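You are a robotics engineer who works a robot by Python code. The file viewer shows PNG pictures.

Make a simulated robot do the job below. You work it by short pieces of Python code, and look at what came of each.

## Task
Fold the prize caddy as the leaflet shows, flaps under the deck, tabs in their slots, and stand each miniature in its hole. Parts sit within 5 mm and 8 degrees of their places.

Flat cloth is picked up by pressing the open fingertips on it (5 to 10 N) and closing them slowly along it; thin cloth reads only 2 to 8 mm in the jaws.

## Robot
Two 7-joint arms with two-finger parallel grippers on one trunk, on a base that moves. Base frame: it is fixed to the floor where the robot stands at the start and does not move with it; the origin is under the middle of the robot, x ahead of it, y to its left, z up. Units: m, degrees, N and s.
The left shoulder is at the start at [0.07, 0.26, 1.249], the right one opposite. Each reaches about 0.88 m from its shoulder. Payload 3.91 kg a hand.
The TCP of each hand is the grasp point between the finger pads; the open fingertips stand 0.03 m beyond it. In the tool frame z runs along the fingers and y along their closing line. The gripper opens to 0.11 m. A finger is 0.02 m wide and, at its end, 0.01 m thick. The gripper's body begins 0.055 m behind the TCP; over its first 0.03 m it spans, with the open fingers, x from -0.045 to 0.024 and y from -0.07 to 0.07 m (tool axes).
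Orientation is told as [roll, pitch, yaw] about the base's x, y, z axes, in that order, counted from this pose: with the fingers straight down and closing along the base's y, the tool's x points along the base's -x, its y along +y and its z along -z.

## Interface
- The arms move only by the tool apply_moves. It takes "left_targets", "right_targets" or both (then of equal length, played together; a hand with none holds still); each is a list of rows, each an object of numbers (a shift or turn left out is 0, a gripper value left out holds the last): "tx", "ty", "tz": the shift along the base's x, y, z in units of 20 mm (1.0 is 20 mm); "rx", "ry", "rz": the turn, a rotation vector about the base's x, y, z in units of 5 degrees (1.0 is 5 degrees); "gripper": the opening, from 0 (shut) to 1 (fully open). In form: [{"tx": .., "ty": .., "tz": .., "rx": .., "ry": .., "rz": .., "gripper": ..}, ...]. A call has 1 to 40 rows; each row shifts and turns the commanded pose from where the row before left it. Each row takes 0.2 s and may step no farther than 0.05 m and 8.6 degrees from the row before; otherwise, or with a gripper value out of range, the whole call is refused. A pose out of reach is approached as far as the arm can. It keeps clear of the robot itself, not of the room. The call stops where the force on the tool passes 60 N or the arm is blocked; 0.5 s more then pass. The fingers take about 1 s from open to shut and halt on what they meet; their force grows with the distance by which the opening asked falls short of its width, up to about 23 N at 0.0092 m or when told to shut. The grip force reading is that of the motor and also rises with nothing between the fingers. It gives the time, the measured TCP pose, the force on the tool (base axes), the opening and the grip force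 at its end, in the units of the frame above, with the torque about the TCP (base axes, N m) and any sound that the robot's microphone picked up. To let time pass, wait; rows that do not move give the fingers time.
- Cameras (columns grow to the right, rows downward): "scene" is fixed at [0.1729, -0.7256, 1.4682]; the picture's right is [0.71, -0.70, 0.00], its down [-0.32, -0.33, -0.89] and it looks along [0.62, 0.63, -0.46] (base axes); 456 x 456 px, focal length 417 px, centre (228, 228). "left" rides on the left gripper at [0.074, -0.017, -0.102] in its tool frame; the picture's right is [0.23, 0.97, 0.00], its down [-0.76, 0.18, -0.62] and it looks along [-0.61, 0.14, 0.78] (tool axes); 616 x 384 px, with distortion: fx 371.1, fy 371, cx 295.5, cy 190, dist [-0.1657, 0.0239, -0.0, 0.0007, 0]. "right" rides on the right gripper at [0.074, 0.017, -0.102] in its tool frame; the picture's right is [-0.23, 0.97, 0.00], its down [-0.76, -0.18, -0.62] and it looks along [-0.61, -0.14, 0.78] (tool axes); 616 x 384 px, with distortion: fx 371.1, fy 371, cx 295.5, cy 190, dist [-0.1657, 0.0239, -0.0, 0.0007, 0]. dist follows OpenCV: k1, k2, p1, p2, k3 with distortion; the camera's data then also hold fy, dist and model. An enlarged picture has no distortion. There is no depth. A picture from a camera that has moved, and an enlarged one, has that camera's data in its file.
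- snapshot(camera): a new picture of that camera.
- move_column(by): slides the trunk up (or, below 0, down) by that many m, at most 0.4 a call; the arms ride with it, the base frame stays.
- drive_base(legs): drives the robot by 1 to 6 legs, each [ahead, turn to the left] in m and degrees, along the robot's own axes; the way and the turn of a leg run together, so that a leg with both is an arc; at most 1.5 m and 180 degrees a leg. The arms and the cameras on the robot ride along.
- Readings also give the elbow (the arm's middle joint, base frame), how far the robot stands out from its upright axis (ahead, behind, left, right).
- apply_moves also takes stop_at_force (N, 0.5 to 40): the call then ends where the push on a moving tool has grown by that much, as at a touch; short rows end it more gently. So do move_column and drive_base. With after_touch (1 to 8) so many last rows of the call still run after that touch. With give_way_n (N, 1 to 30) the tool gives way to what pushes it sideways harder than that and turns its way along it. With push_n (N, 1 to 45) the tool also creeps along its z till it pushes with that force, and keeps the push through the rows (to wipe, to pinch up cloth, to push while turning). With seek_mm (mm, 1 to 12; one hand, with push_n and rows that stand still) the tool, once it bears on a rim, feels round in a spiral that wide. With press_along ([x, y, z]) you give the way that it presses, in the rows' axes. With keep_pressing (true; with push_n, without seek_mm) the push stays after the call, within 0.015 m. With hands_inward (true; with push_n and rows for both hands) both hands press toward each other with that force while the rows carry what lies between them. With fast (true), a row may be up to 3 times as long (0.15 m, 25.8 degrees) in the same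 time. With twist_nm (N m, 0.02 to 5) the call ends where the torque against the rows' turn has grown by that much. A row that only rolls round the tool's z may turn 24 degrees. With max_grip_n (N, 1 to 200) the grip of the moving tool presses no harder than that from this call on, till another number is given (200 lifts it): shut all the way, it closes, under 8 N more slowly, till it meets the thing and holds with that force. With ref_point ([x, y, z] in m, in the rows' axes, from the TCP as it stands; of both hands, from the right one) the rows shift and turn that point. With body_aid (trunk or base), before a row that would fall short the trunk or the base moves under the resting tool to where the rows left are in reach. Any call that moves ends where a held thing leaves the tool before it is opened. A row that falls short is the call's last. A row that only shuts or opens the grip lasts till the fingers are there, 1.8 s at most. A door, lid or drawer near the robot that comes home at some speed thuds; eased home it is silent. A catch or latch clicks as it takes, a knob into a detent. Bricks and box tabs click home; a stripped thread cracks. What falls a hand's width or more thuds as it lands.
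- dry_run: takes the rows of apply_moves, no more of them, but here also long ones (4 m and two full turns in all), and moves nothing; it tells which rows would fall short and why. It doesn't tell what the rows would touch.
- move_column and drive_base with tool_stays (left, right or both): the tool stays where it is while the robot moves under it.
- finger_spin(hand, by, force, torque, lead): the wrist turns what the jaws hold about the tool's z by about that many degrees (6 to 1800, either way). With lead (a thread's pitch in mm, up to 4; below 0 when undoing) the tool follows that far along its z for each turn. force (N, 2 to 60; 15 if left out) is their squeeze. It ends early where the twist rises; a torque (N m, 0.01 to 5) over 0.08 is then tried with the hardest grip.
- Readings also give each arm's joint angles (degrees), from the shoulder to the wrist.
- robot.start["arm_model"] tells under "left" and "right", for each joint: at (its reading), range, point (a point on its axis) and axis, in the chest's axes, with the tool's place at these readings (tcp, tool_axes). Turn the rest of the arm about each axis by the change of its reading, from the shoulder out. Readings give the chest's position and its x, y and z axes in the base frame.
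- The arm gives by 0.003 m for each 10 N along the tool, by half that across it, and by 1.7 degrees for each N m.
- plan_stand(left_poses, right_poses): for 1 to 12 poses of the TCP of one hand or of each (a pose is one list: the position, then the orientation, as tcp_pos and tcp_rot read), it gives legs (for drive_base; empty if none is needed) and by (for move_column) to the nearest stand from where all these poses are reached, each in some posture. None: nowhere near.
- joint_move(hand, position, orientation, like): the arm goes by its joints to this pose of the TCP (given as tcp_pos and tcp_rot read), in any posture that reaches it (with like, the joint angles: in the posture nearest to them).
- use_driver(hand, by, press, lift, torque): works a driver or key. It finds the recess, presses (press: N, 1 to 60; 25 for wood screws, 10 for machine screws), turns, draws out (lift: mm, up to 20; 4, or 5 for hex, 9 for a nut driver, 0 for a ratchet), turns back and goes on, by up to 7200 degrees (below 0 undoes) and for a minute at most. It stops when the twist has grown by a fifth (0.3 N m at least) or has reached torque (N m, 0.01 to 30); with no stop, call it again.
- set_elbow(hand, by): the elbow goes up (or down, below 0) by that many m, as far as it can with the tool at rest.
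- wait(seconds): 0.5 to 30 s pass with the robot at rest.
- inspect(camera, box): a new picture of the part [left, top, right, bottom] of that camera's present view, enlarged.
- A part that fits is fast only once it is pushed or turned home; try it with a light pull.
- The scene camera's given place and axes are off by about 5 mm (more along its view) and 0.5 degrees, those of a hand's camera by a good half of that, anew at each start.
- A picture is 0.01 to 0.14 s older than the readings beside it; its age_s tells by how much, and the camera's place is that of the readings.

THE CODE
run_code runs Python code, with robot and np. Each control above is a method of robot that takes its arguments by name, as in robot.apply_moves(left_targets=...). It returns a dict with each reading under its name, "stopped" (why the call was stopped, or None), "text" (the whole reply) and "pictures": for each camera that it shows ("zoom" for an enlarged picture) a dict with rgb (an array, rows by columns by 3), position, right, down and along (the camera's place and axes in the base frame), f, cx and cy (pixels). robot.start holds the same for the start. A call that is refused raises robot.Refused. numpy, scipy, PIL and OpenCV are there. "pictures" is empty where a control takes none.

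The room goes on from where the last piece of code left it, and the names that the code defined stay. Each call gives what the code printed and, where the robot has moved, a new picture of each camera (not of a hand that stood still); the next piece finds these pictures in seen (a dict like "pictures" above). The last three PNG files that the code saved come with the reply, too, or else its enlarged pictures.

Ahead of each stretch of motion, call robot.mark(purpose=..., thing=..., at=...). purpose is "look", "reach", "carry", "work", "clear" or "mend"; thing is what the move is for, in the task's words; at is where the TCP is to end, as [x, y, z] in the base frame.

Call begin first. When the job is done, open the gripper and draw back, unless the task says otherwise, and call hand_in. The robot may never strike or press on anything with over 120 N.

Request:
begin()

```text
The code runs in /workdir/runs/start0.
time: 0.0
left_tcp_pos: [0.5929, 0.2298, 1.1081]
left_tcp_rot: [0.0, 0.0, 0.0]
left_contact_force: [-0.6, 0.0, 0.3]
left_torque: [0.01, -0.04, -0.01]
left_opening: 0.1099
left_grip_force: 0.1
left_joint angles: [113.3, 22.7, -109.7, 80.2, -83.6, 22.7, 145.1]
left_elbow: [0.4056, 0.3793, 1.3826]
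right_tcp_pos: [0.5539, -0.3293, 1.186]
right_tcp_rot: [0.0, -0.1, 0.0]
right_contact_force: [0.2, -0.2, 0.0]
right_torque: [0.0, -0.03, -0.01]
right_opening: 0.11
right_grip_force: 0.0
right_joint angles: [129.1, 32.9, -121.7, 87.6, -83.6, 32.3, 137.3]
right_elbow: [0.3361, -0.4435, 1.4474]
trunk travel left (down, up): [-0.759, 0.181]
robot x, y, heading: [-0.0028, -0.0007, -0.0]
stands out: [0.647, 0.284, 0.459, 0.527]
chest position: [-0.0003, 0.0002, 1.2484]
chest axes: [[1.0, 0.0, -0.0002], [0.0, 1.0, 0.0], [0.0002, 0.0, 1.0]]
at 0 s; pictures: scene, right, left
```

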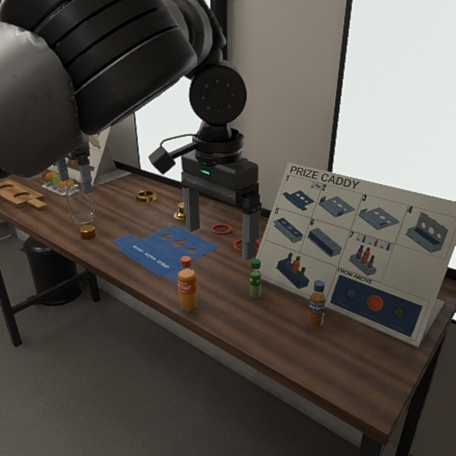

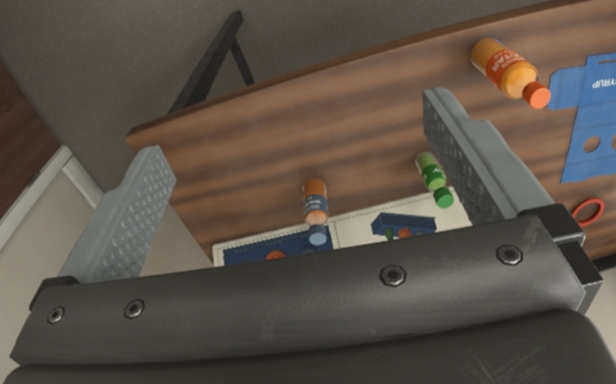

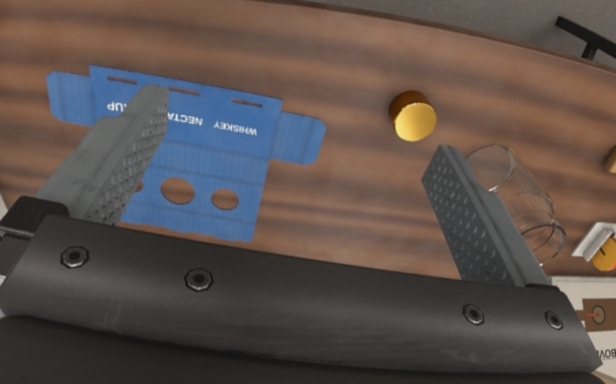

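```python
from PIL import Image
import cv2
def save(p,name,s=1):
    im=Image.fromarray(p['rgb'])
    if s!=1: im=im.resize((int(im.width*s),int(im.height*s)),Image.LANCZOS)
    im.save(name)
r=robot.inspect(camera='scene',box=[255,150,456,351])
z=r['pictures']['zoom'];print(z['rgb'].shape,{k:v for k,v in z.items() if k!='rgb'})
save(z,'a.png',2)
r=robot.inspect(camera='scene',box=[105,195,225,315])
z2=r['pictures']['zoom'];save(z2,'b.png',2)
r=robot.inspect(camera='left',box=[30,50,350,250])
z3=r['pictures']['zoom'];save(z3,'c.png',2)
print(robot.start.keys())
print(robot.start['arm_model'])
```

```text
(456, 456, 3) {'position': array([ 0.1729, -0.7256,  1.4682]), 'right': array([ 0.711 , -0.7032,  0.    ]), 'down': array([-0.324 , -0.3276, -0.8875]), 'along': array([ 0.6241,  0.6311, -0.4608]), 'f': 946.3, 'cx': -61.3, 'cy': 177.0, 'age_s': 0.026}
dict_keys(['stopped', 'text', 'time', 'left_tcp_pos', 'left_tcp_rot', 'left_contact_force', 'left_torque', 'left_opening', 'left_grip_force', 'left_joint angles', 'left_elbow', 'right_tcp_pos', 'right_tcp_rot', 'right_contact_force', 'right_torque', 'right_opening', 'right_grip_force', 'right_joint angles', 'right_elbow', 'trunk travel left (down, up)', 'robot x, y, heading', 'stands out', 'chest position', 'chest axes', 'pictures', 'arm_model'])
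{'left': {'at': [113.26, 22.67, -109.66, 80.21, -83.65, 22.74, 145.12], 'range': [[-66.0, 170.0], [-23.0, 147.0], [-147.0, 147.0], [2.0, 144.0], [-84.0, 84.0], [-115.0, 115.0], [-172.0, 172.0]], 'point': [[0.0697, 0.1878, 0.0001], [0.0697, 0.2602, 0.0001], [0.166, 0.304, 0.0415], [0.405, 0.3791, 0.1329], [0.5685, 0.212, 0.1214], [0.5932, 0.2291, 0.0499], [0.5932, 0.2291, -0.0051]], 'axis': [[0.0, -1.0, 0.0], [-0.395, 0.0, 0.9187], [-0.8477, -0.3855, -0.3645], [0.2529, 0.3104, -0.9164], [-0.7561, -0.5276, -0.3873], [-0.572, 0.8202, -0.0007], [-0.0011, 0.0001, 1.0]], 'slides': [False, False, False, False, False, False, False], 'tcp': [0.5934, 0.2291, -0.1401], 'tool_axes': [[-1.0, -0.0003, -0.0011], [-0.0003, 1.0, -0.0001], [0.0011, -0.0001, -1.0]]}, 'right': {'at': [129.15, 32.9, -121.75, 87.57, -83.65, 32.33, 137.32], 'range': [[-66.0, 170.0], [-23.0, 147.0], [-147.0, 147.0], [2.0, 144.0], [-84.0, 84.0], [-115.0, 115.0], [-172.0, 172.0]], 'point': [[0.0697, -0.1877, 0.0001], [0.0697, -0.2601, 0.0001], [0.1437, -0.3217, 0.0603], [0.3375, -0.4435, 0.1971], [0.5233, -0.301, 0.192], [0.5537, -0.3292, 0.1264], [0.5537, -0.3292, 0.0714]], 'axis': [[0.0, -1.0, 0.0], [0.6315, 0.0, -0.7754], [0.651, -0.5431, 0.5302], [-0.3154, 0.4418, 0.8398], [0.6211, -0.573, 0.5347], [0.6781, 0.735, -0.0002], [-0.0002, -0.0001, -1.0]], 'slides': [False, False, False, False, False, False, False], 'tcp': [0.5537, -0.3292, -0.0636], 'tool_axes': [[-1.0, 0.0004, 0.0002], [0.0004, 1.0, -0.0001], [-0.0002, -0.0001, -1.0]]}}
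at 0 s; pictures: a.png, b.png, c.png
```

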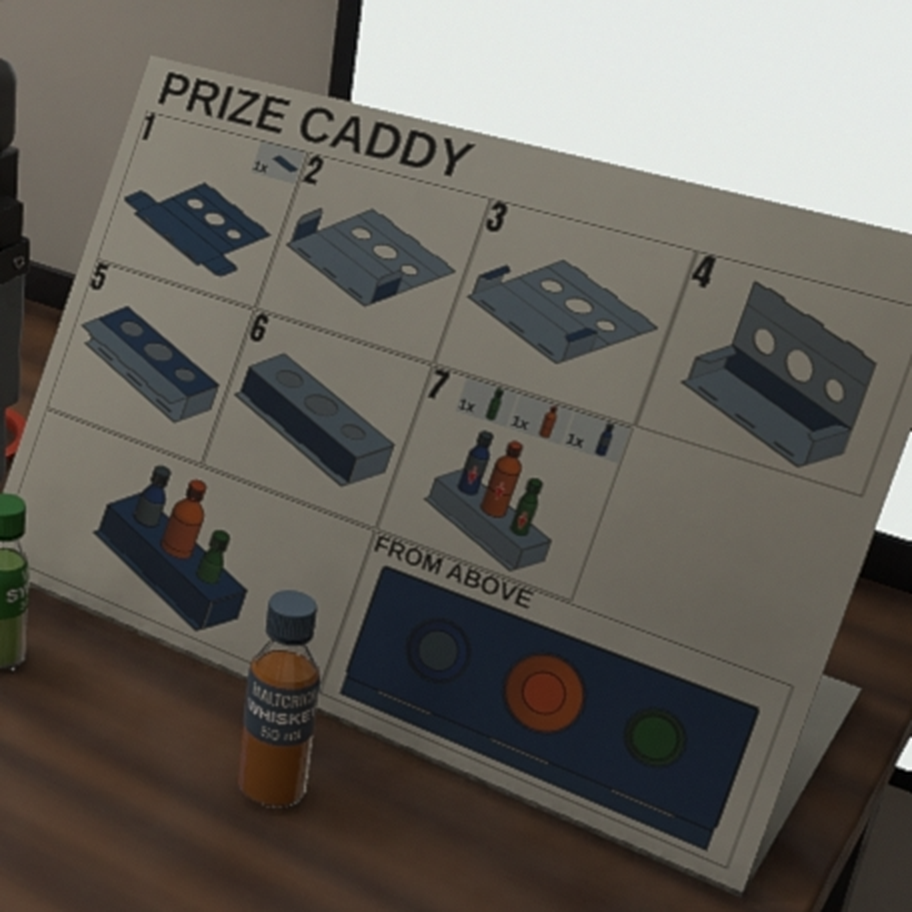

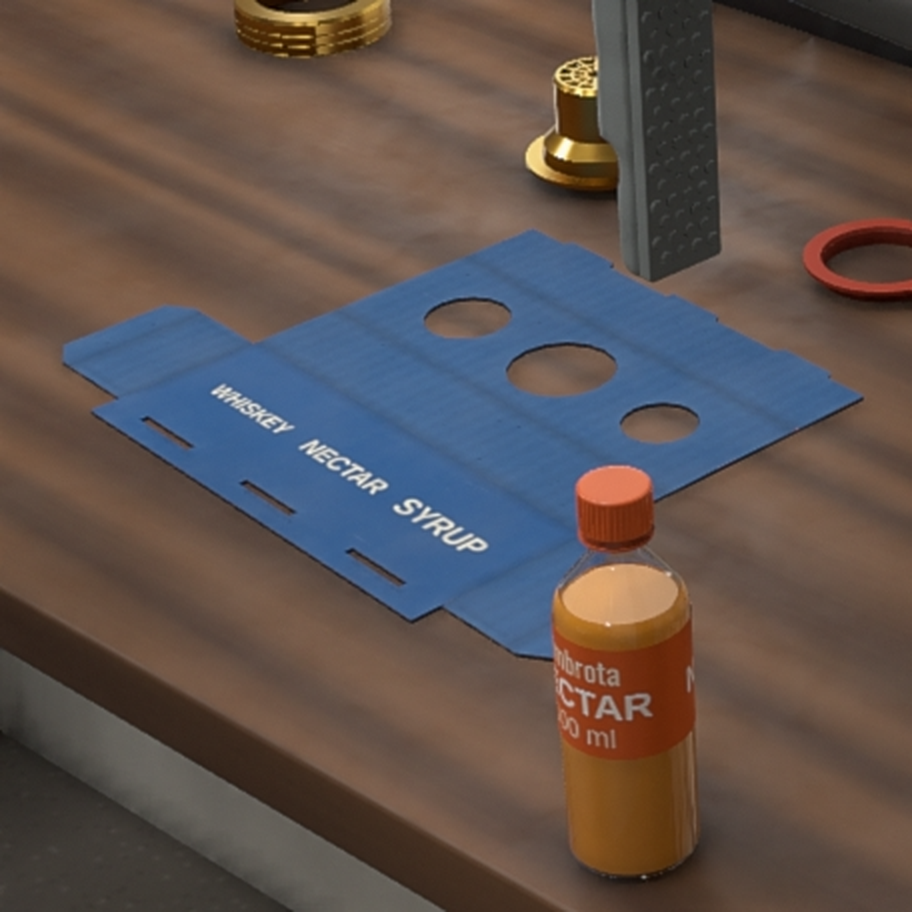

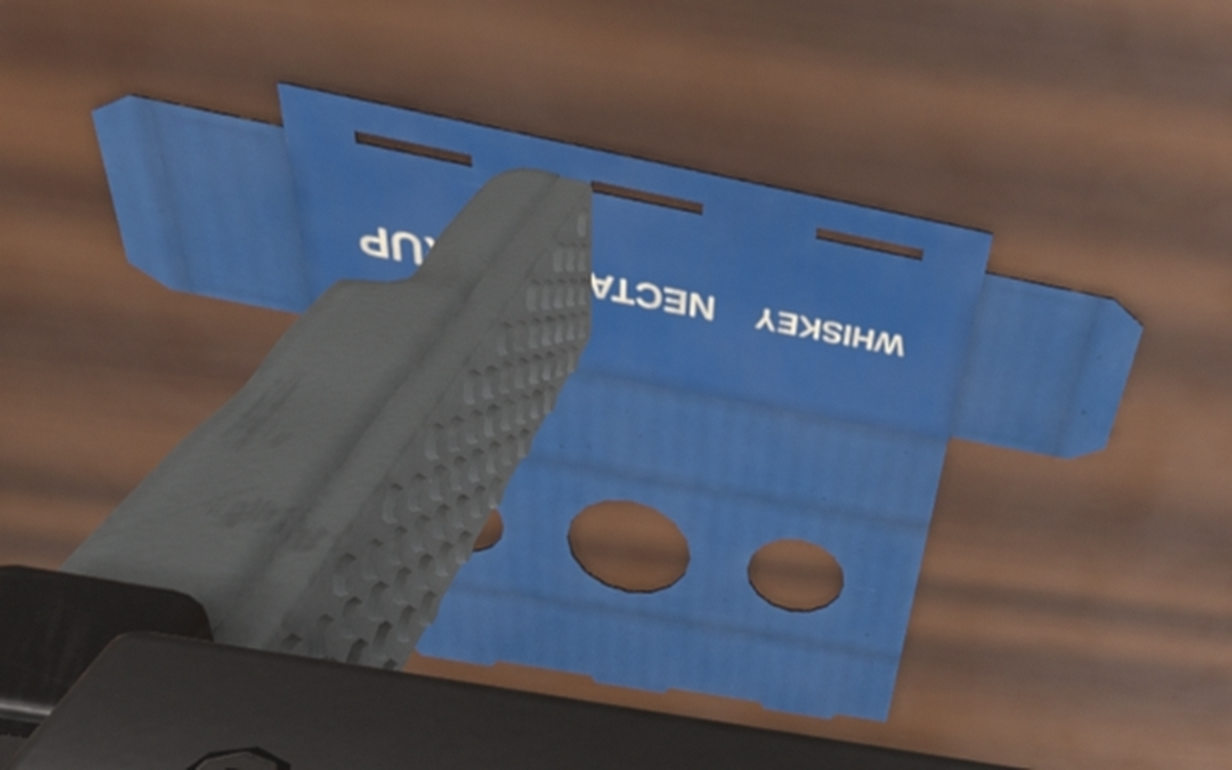

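```python
def zoom(cam,box,name=None,s=2):
    r=robot.inspect(camera=cam,box=box); z=r['pictures']['zoom']
    if name: save(z,name,s)
    return z
zoom('scene',[275,172,361,258],'a.png',2.5)
zoom('scene',[350,185,456,291],'b.png',2.5)
zoom('scene',[268,210,346,298],'c.png',2.5)
```

```text
at 0 s; pictures: a.png, b.png, c.png
```

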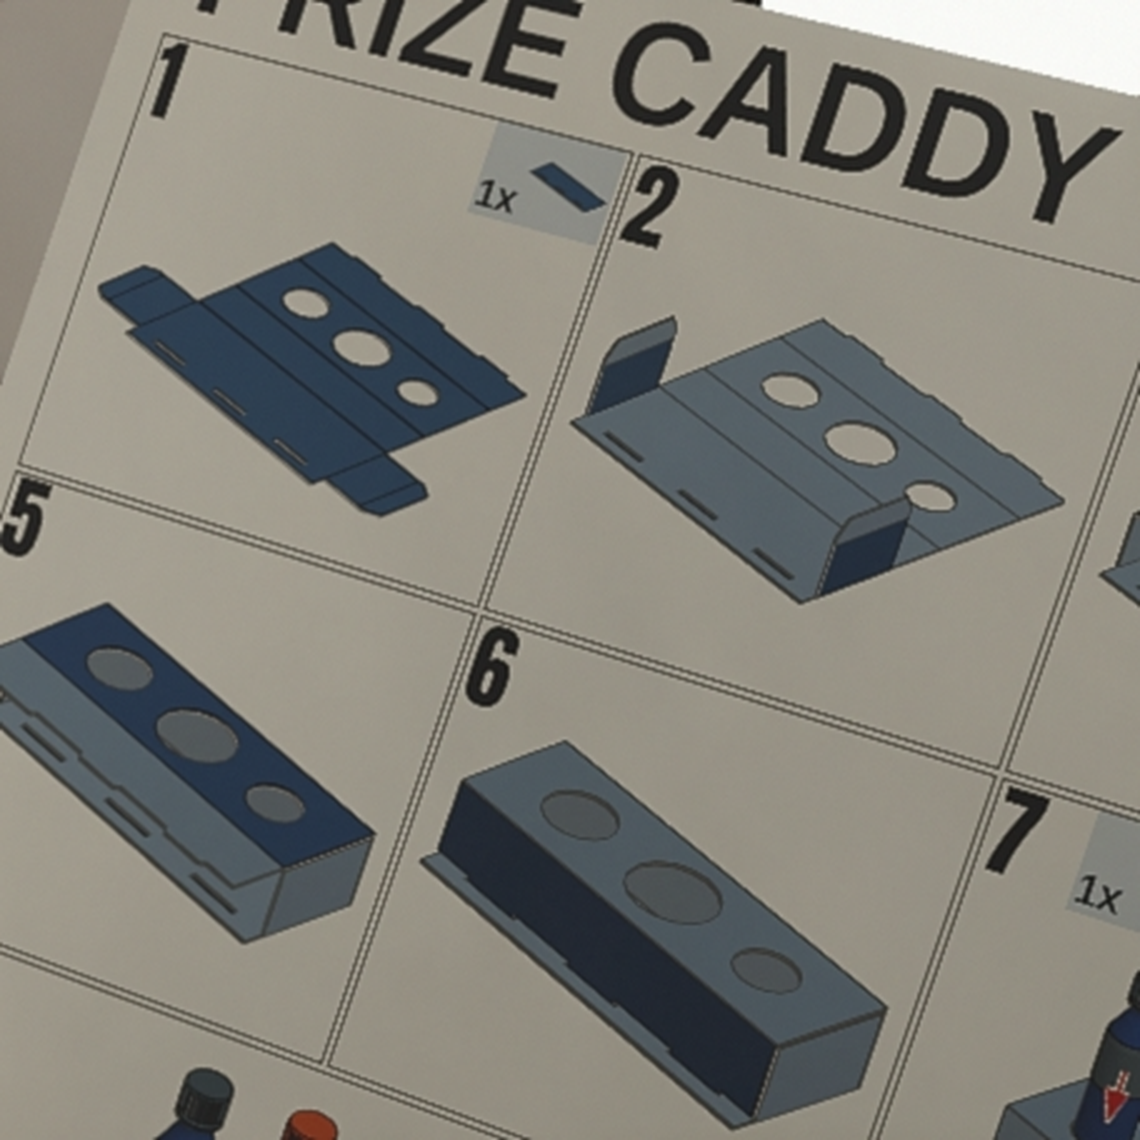

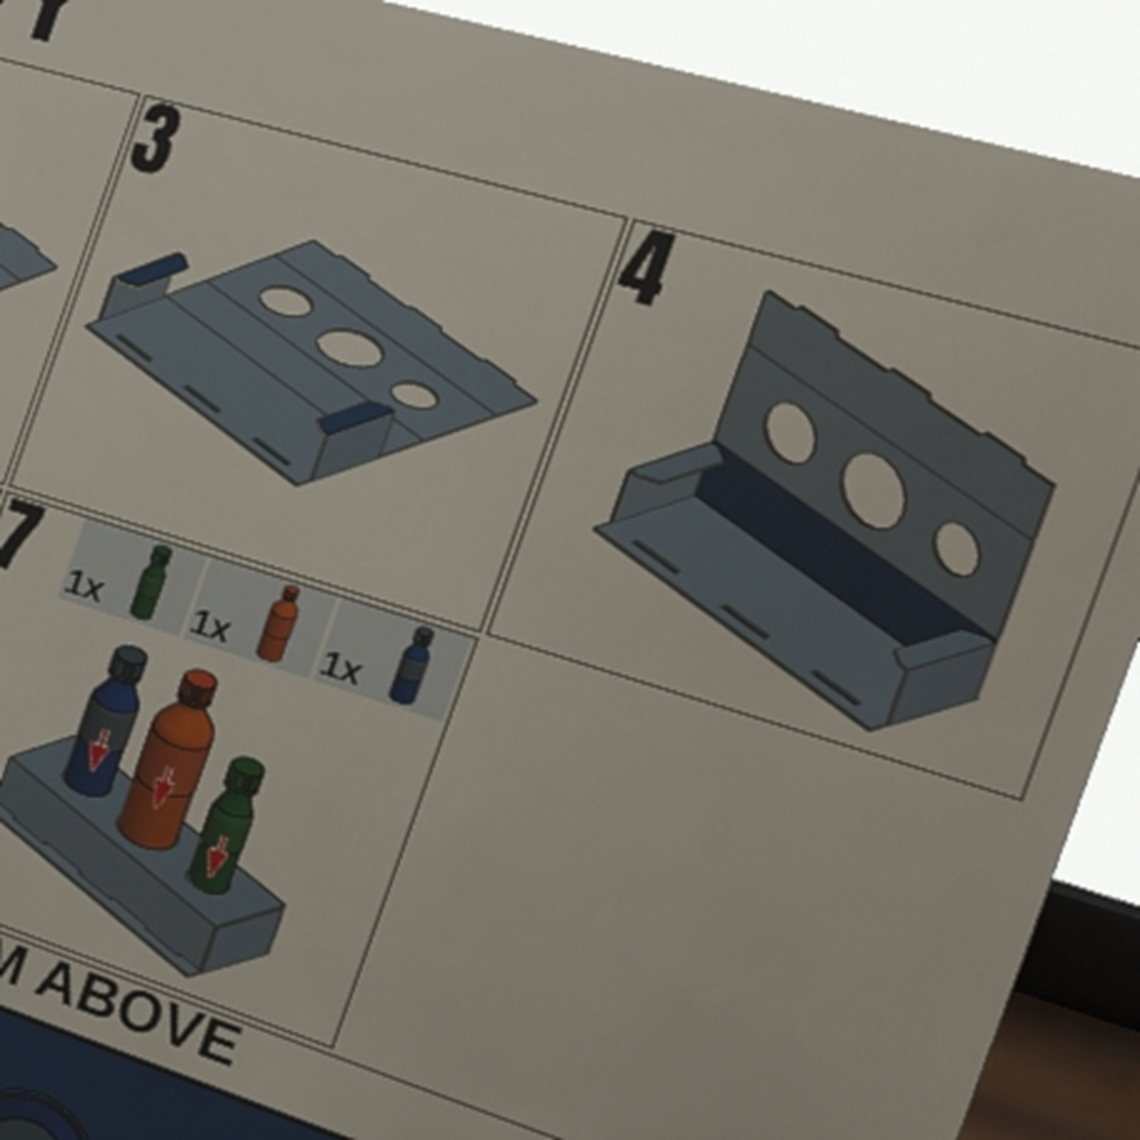

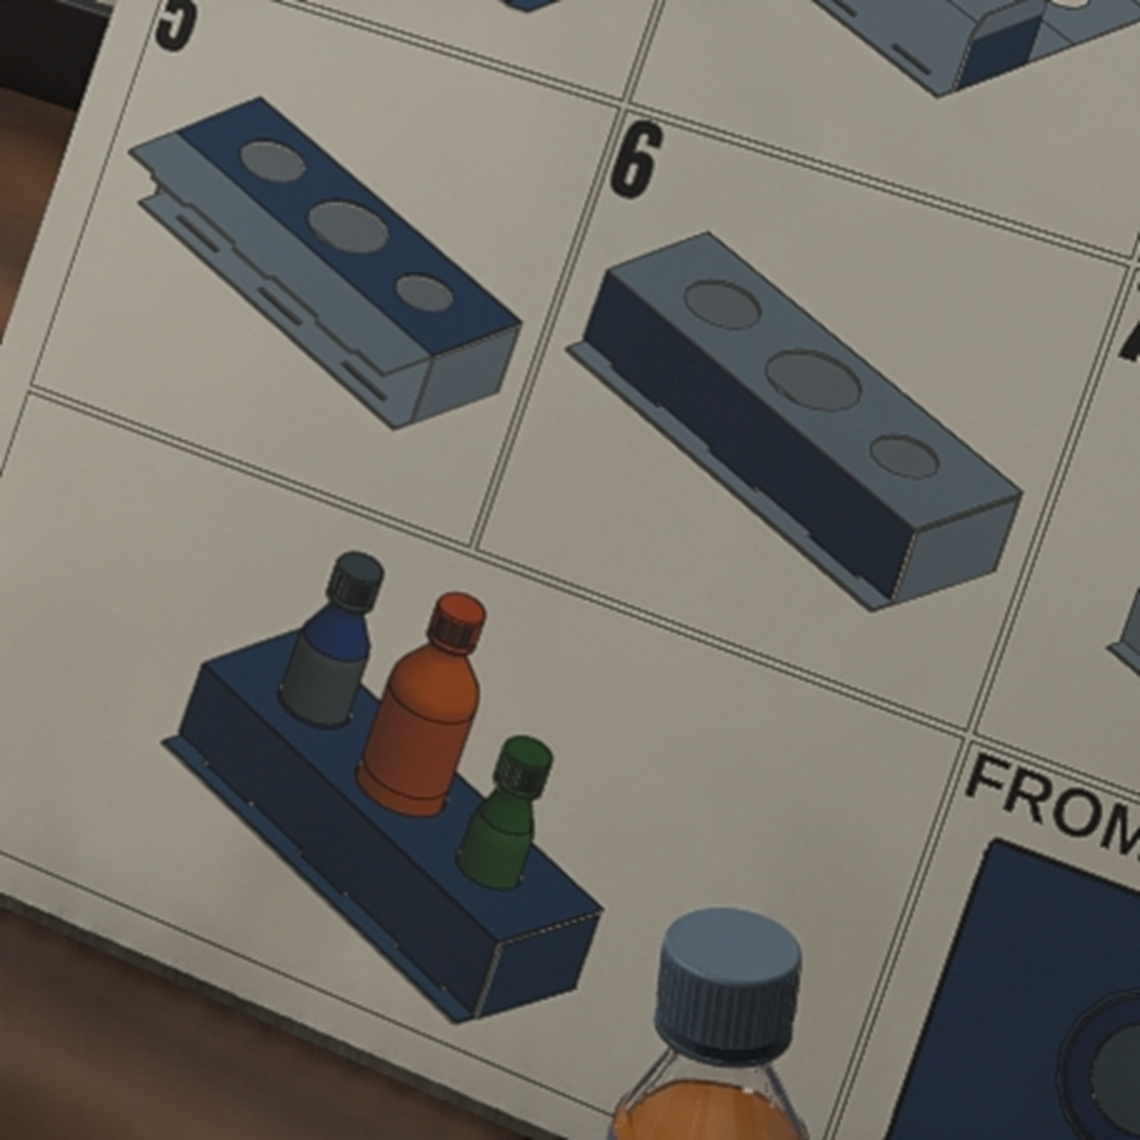

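```python
np.set_printoptions(precision=4,suppress=True)
def ray(p,u,v):
    if 'dist' in p and p.get('dist') is not None and np.any(p['dist']):
        K=np.array([[p['f'],0,p['cx']],[0,p.get('fy',p['f']),p['cy']],[0,0,1.]])
        x,y=cv2.undistortPointsIter(np.array([[[u,v]]],float),K,np.array(p['dist'],float),None,None,(3,100,1e-9))[0,0]
    else:
        x=(u-p['cx'])/p['f'];y=(v-p['cy'])/p['f']
    d=np.array(p['along'])+x*np.array(p['right'])+y*np.array(p['down'])
    return np.array(p['position']),d/np.linalg.norm(d)
def tri(*rs):
    A=np.zeros((3,3));b=np.zeros(3)
    for o,d in rs:
        M=np.eye(3)-np.outer(d,d);A+=M;b+=M@o
    X=np.linalg.solve(A,b)
    return X,[round(float(np.linalg.norm(np.cross(X-o,d))),4) for o,d in rs]
def onz(p,u,v,z):
    o,d=ray(p,u,v);return o+d*(z-o[2])/d[2]
def proj(p,X):
    X=np.atleast_2d(X)-np.array(p['position'])
    c=np.stack([X@np.array(p['right']),X@np.array(p['down']),X@np.array(p['along'])],1)
    x=c[:,0]/c[:,2];y=c[:,1]/c[:,2]
    if 'dist' in p and p.get('dist') is not None:
        k1,k2,p1,p2,k3=p['dist'];r2=x*x+y*y;s=1+k1*r2+k2*r2*r2+k3*r2**3
        x,y=x*s+2*p1*x*y+p2*(r2+2*x*x),y*s+p1*(r2+2*y*y)+2*p2*x*y
    return np.stack([p['cx']+p['f']*x,p['cy']+p.get('fy',p['f'])*y],1)
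pts={'nearL':((92,412),(993,234)),'nearR':((413,620),(278,83)),'farL':((531,229),(886,721)),'hW':((467,317),(796,574)),'hN':((561,370),(629,545)),
'flapL_n':((64,364),(1114,297)),'flapL_n2':((63,346),(1143,321)),'flapL_f':((161,305),(1108,449)),'flapL_f2':((196,309),(1072,459)),'inL':((254,343),(950,437))}
for k,(a,b) in pts.items():
    print(k,*tri(ray(z2,a[0]/2,a[1]/2),ray(z3,b[0]/2,b[1]/2)))
print({k:v for k,v in z3.items() if k!='rgb'})
print({k:v for k,v in robot.start['pictures']['left'].items() if k!='rgb'})
zr=zoom('right',[416,20,616,220],'a.png',2)
print(zr['rgb'].shape)
zs=zoom('scene',[0,100,280,380],'b.png',2.5)
zr2=zoom('right',[270,130,480,260],'c.png',2)
```

```text
nearL [0.6776 0.2368 0.8612] [0.002, 0.002]
nearR [0.6794 0.0371 0.8615] [0.0014, 0.0014]
farL [0.888  0.2377 0.8635] [0.0017, 0.0017]
hW [0.8214 0.1945 0.8631] [0.0011, 0.0011]
hN [0.822  0.1357 0.8624] [0.0012, 0.0012]
flapL_n [0.6896 0.277  0.861 ] [0.0019, 0.0019]
flapL_n2 [0.6953 0.2876 0.8623] [0.0014, 0.0014]
flapL_f [0.7419 0.2894 0.8632] [0.0025, 0.0025]
flapL_f2 [0.7507 0.279  0.8614] [0.0017, 0.0017]
inL [0.7505 0.2375 0.8624] [0.0018, 0.0018]
{'position': array([0.5201, 0.2122, 1.2097]), 'right': array([-0.228 ,  0.9737, -0.0002]), 'down': array([0.761 , 0.1783, 0.6237]), 'along': array([ 0.6073,  0.142 , -0.7816]), 'f': 629.6, 'cx': 518.1, 'cy': 271.6, 'age_s': 0.033}
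{'position': array([0.5201, 0.2122, 1.2097]), 'right': array([-0.228 ,  0.9737, -0.0002]), 'down': array([0.761 , 0.1783, 0.6237]), 'along': array([ 0.6073,  0.142 , -0.7816]), 'f': 371.1, 'cx': 295.5, 'cy': 190.0, 'fy': 371.0, 'dist': array([-0.1657,  0.0239, -0.    ,  0.0007,  0.    ]), 'model': 'radial', 'age_s': 0.033}
(385, 616, 3)
at 0 s; pictures: a.png, b.png, c.png
```

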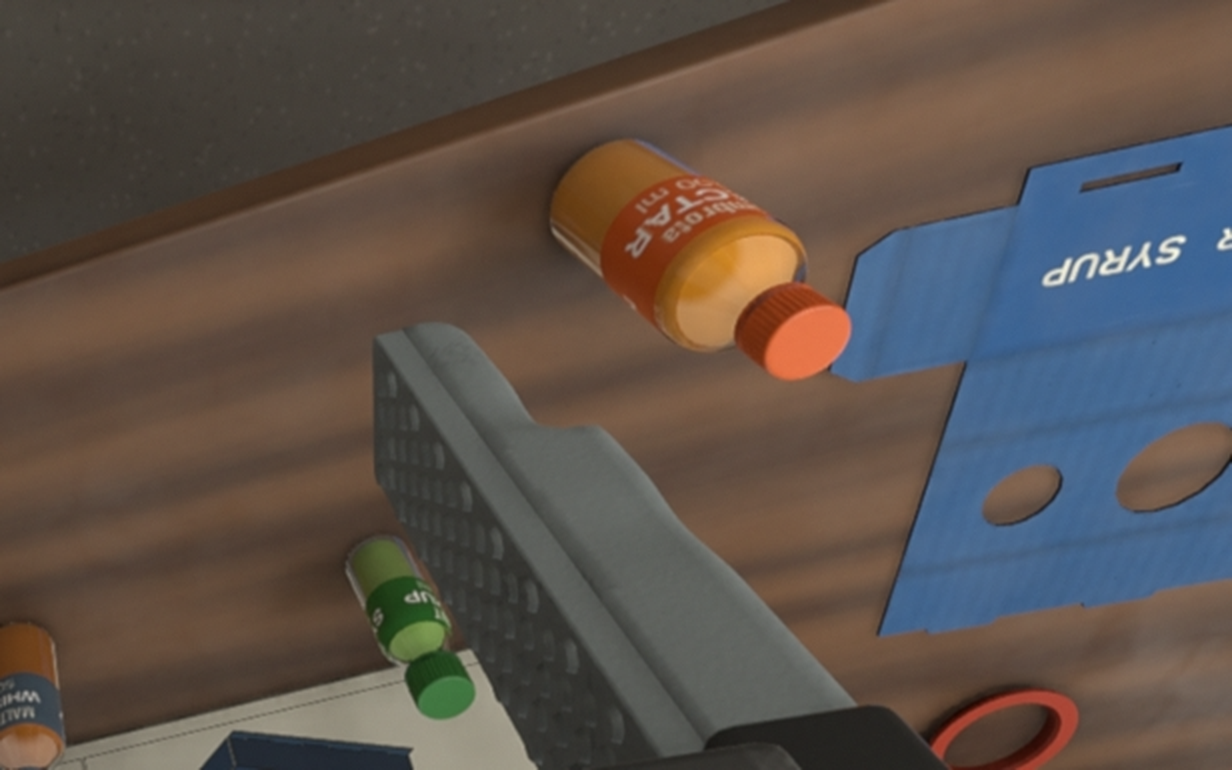

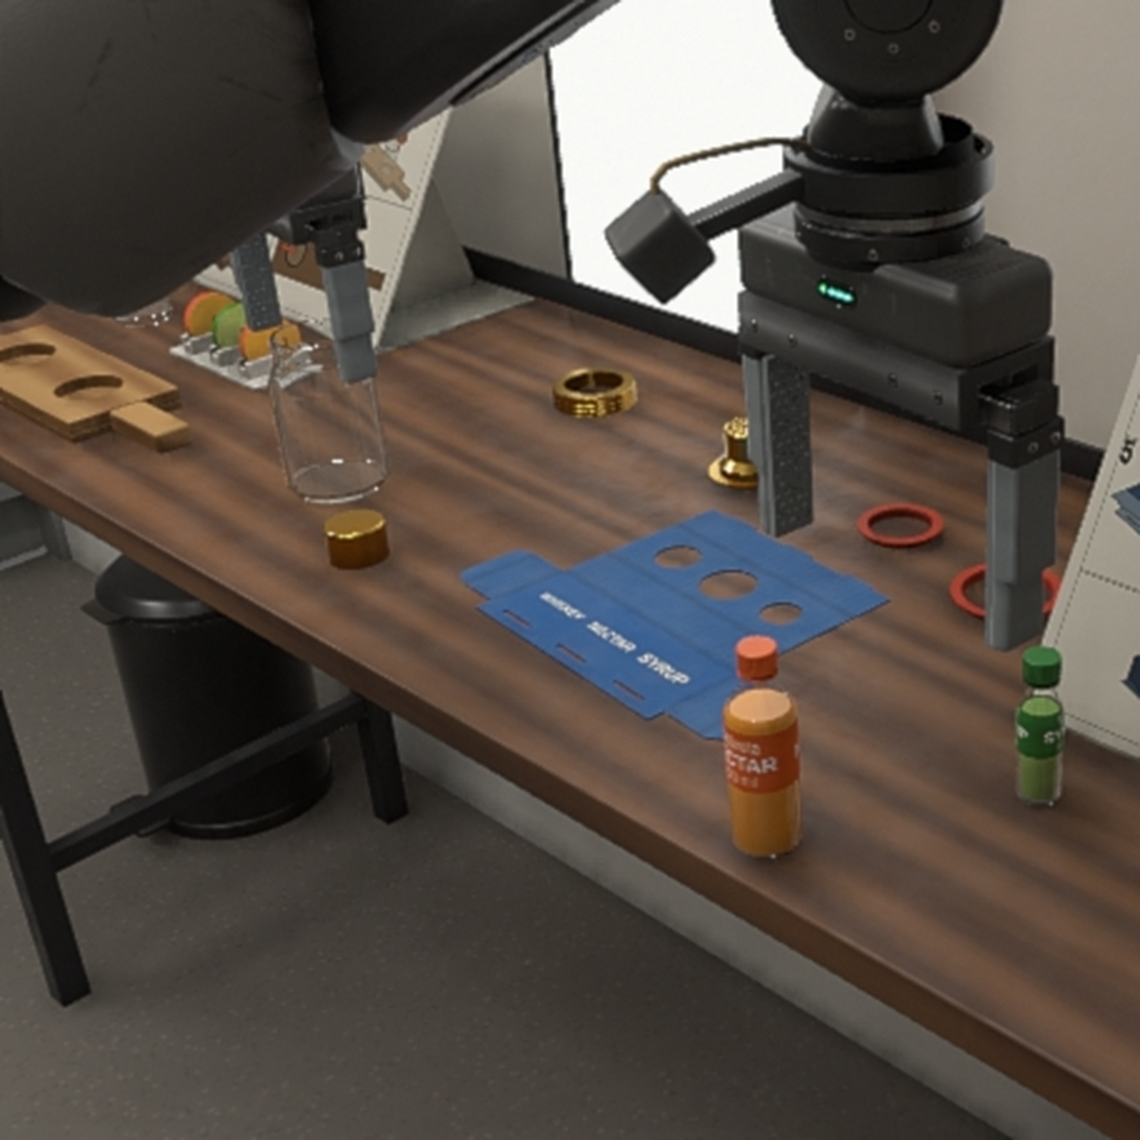

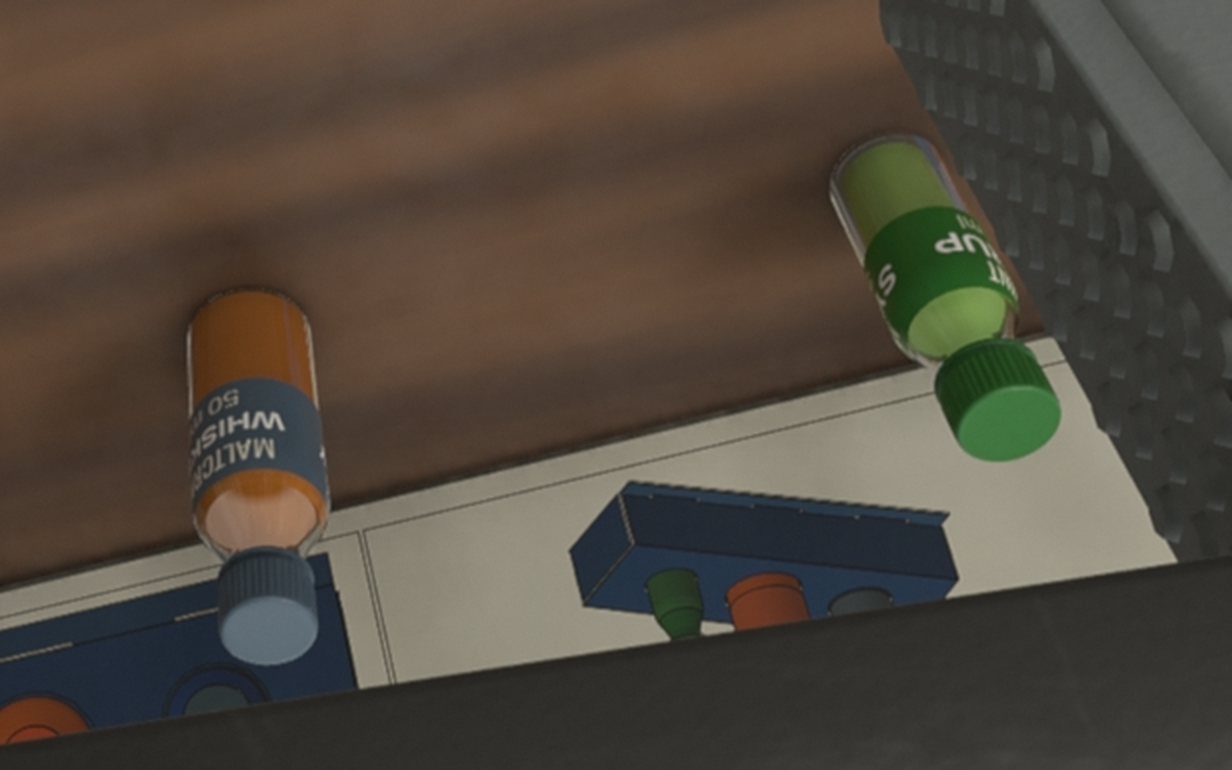

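```python
from PIL import ImageDraw
def ortho(ps,z,xr,yr,res=0.00025,name=None,grid=0.01,lab=0.02):
    # picture: up = +x, left = +y
    xs=np.arange(xr[1],xr[0],-res);ys=np.arange(yr[1],yr[0],-res)
    Y,X=np.meshgrid(ys,xs)
    P=np.stack([X.ravel(),Y.ravel(),np.full(X.size,z)],1)
    out=np.zeros(X.shape+(3,),np.uint8)
    if isinstance(ps,dict): ps=[ps]
    for p in ps:
        uv=proj(p,P).reshape(X.shape+(2,)).astype(np.float32)-0.5
        im=cv2.remap(p['rgb'],uv[...,0],uv[...,1],cv2.INTER_CUBIC)
        h,w=p['rgb'].shape[:2]
        m=(uv[...,0]>1)&(uv[...,0]<w-2)&(uv[...,1]>1)&(uv[...,1]<h-2)
        out[m]=im[m]
    I=Image.fromarray(out);d=ImageDraw.Draw(I,'RGBA')
    for x in np.arange(np.ceil(xr[0]/grid)*grid,xr[1],grid):
        v=(xr[1]-x)/res;d.line([(0,v),(I.width,v)],fill=(255,255,0,50));d.text((2,v),'%.3f'%x,fill=(255,255,0,255))
    for y in np.arange(np.ceil(yr[0]/grid)*grid,yr[1],grid):
        u=(yr[1]-y)/res;d.line([(u,0),(u,I.height)],fill=(255,255,0,50));d.text((u,2),'%.3f'%y,fill=(255,255,0,255))
    if name: I.save(name)
    return out
Ls=[zoom('left',[x,y,x+140,y+88]) for x in (30,130,220) for y in (50,110,170)]
Ss=[zoom('scene',[x,y,x+76,y+76]) for x in (105,150) for y in (210,)]
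Rs=[zoom('right',[510,y,616,y+66]) for y in (45,90,130)]
oL=ortho(Ls,0.862,(0.66,0.91),(-0.04,0.31),name='a.png')
oS=ortho(Ss,0.862,(0.66,0.91),(-0.04,0.31),name='b.png')
oR=ortho(Rs+[zr],0.862,(0.66,0.91),(-0.04,0.31),name='c.png')
```

```text
at 0 s; pictures: a.png, b.png, c.png
```

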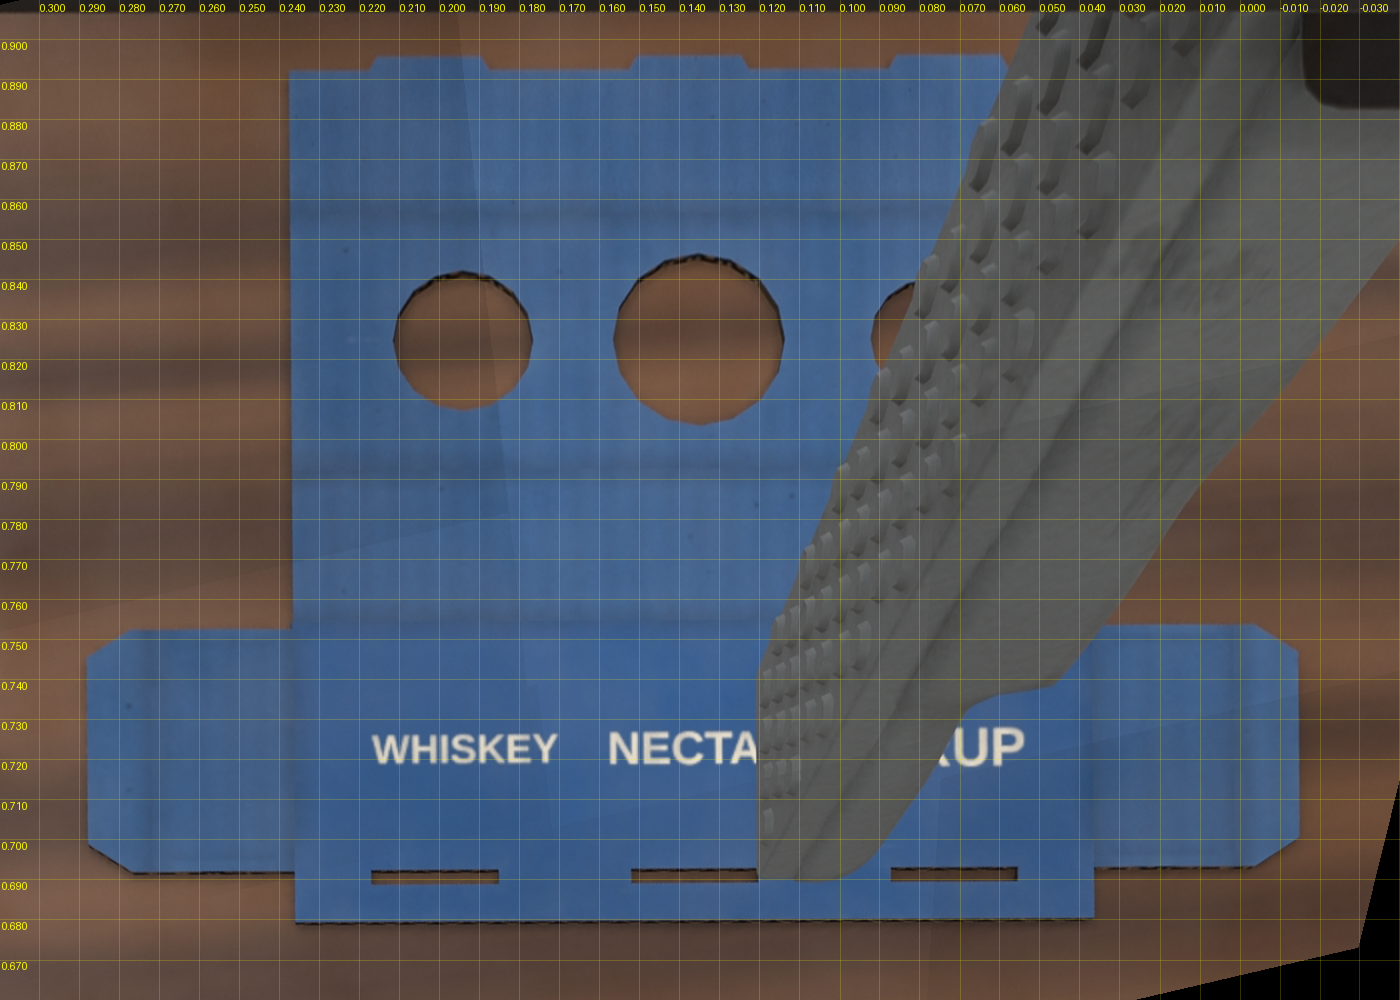

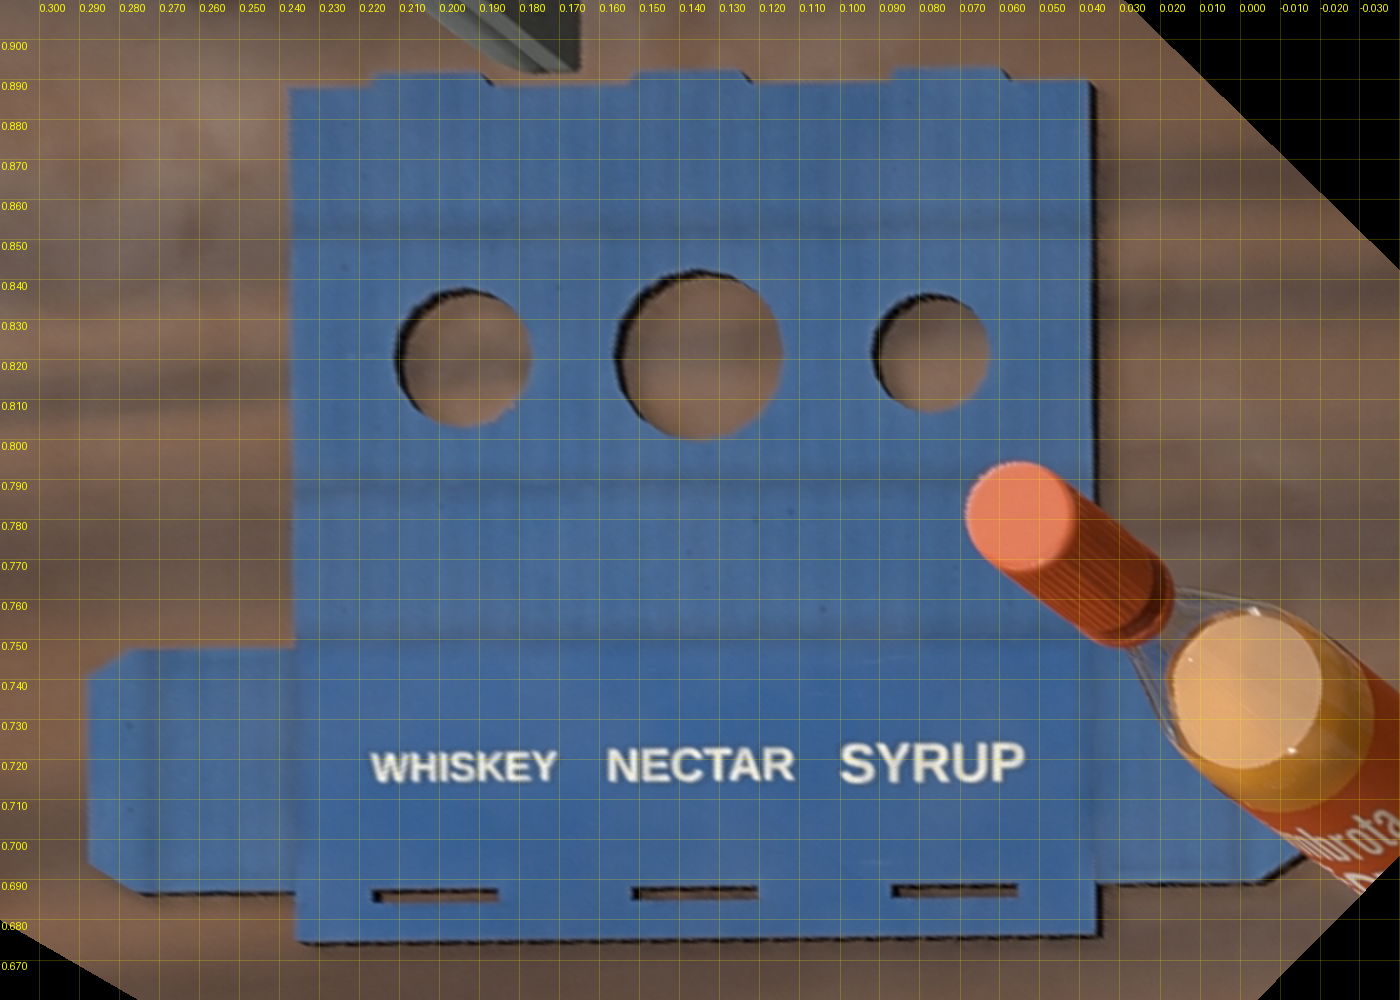

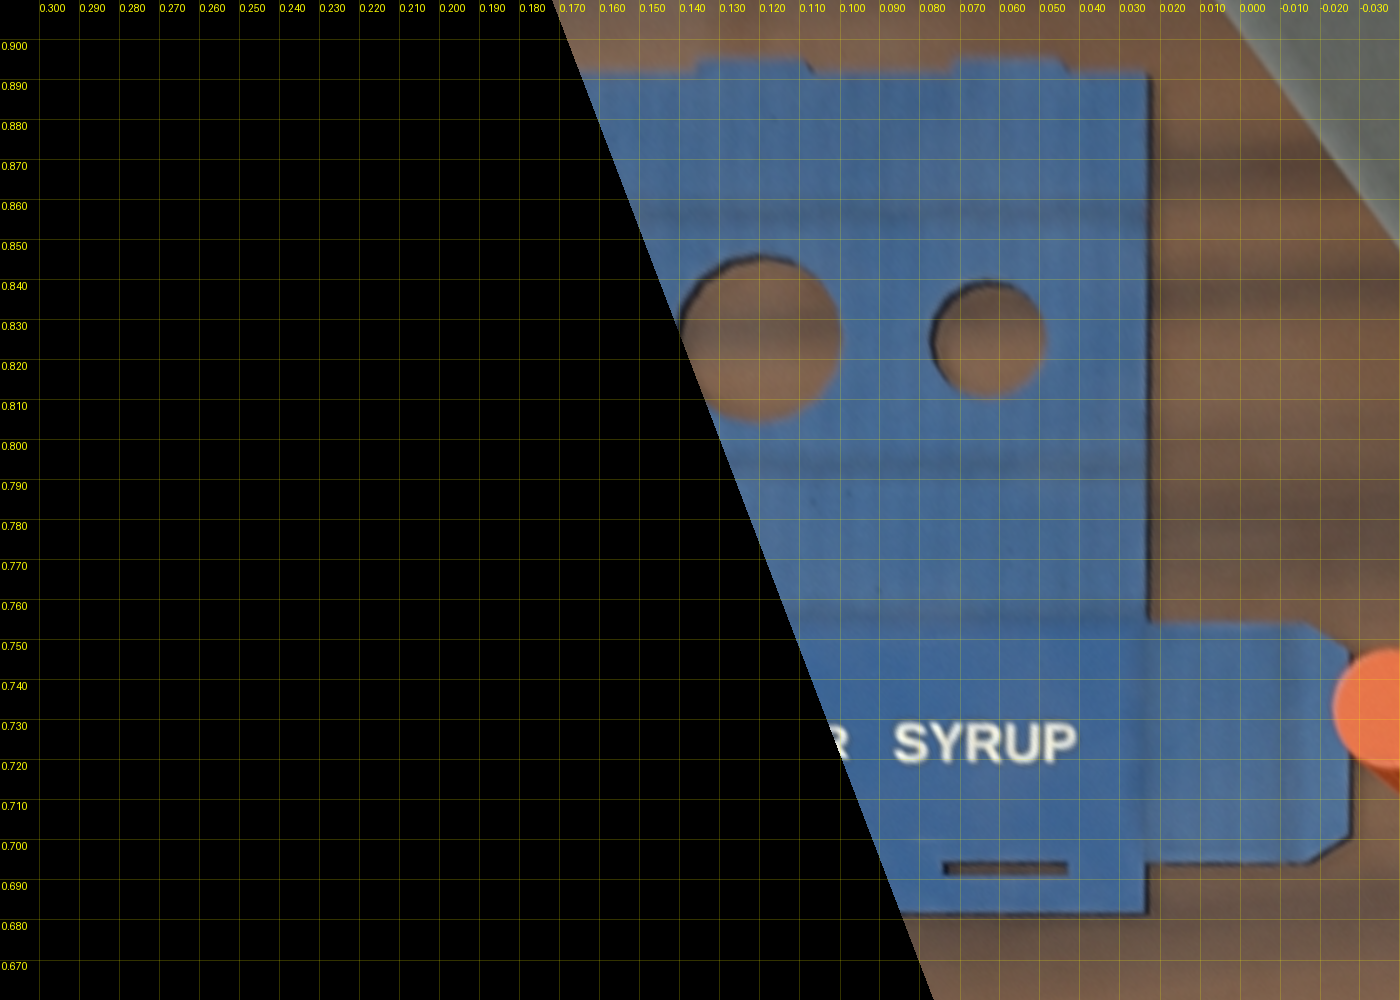

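```python
S0=robot.start['pictures']['scene'];L0=robot.start['pictures']['left'];R0=robot.start['pictures']['right']
# cap tops
print('nectar',*tri(ray(z2,614/2,485/2),ray(zr,807/2,341/2)))
print('syrup',*tri(ray(zs,1043/2.5,655/2.5),ray(zr2,1007/2,423/2)))
print('whiskey',*tri(ray(z,293/2,604/2),ray(zr2,268/2,630/2)))
zt=0.857
print('table edge',onz(zr,0/2,290/2,zt),onz(zr,880/2,0,zt),onz(L0,300,5,zt),onz(L0,600,66,zt),onz(zs,400/2.5,675/2.5,zt),onz(zs,1000/2.5,1000/2.5,zt))
print('gold cap',*tri(ray(zs,355/2.5,524/2.5),ray(L0,415,121)))
for n,(u,v) in dict(glass=(338,480),ringgold=(595,400),brass=(738,472),red1=(900,526),red2=(1005,592),leafletL=(1040,705)).items(): print(n,onz(zs,u/2.5,v/2.5,zt))
print('leaflet R',onz(S0,418,347,zt), 'leaflet L',onz(zr2,1055/2,338/2,zt))
print('legs',onz(zs,68/2.5,1000/2.5,0),onz(zs,392/2.5,820/2.5,0))
LP=[[0.722,0.26,0.888,0,0,0],[0.72,0.19,0.888,-20,0,0],[0.875,0.2,0.888,0,0,-90],[0.72,0.2,1.04,0,0,-90],[0.66,0.14,0.9,0,0,-90]]
RP=[[0.72,0.08,0.888,20,0,0],[0.722,0.0,0.888,0,0,0],[0.722,0.195,0.98,0,0,0],[0.86,-0.37,0.98,0,0,0],[0.83,-0.2,0.97,0,0,0],[0.65,-0.15,1.0,0,0,0]]
r=robot.plan_stand(left_poses=LP,right_poses=RP);print(r['text'])
```

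```text
nectar [ 0.6451 -0.1265  1.002 ] [0.0044, 0.0044]
syrup [ 0.7762 -0.2062  0.9745] [0.0012, 0.0012]
whiskey [ 0.7979 -0.3583  0.9783] [0.0, 0.0]
table edge [ 0.6445 -0.3343  0.857 ] [ 0.6154 -0.0368  0.857 ] [0.5863 0.2317 0.857 ] [0.5503 0.5595 0.857 ] [0.5949 0.2007 0.857 ] [ 0.6567 -0.288   0.857 ]
gold cap [0.6571 0.3661 0.887 ] [0.0017, 0.0017]
glass [0.7084 0.5037 0.857 ]
ringgold [0.9537 0.4931 0.857 ]
brass [0.951 0.285 0.857]
red1 [0.9795 0.1212 0.857 ]
red2 [ 0.9621 -0.0065  0.857 ]
leafletL [ 0.8708 -0.1226  0.857 ]
leaflet R [ 0.9053 -0.5396  0.857 ] leaflet L [ 0.8623 -0.1553  0.857 ]
legs [0.5293 1.1225 0.    ] [0.9882 1.1676 0.    ]
legs: [[0.0, 31.0], [0.4373, 0.0], [0.0, -31.0]]
by: -0.3
at 0 s; pictures: scene
```

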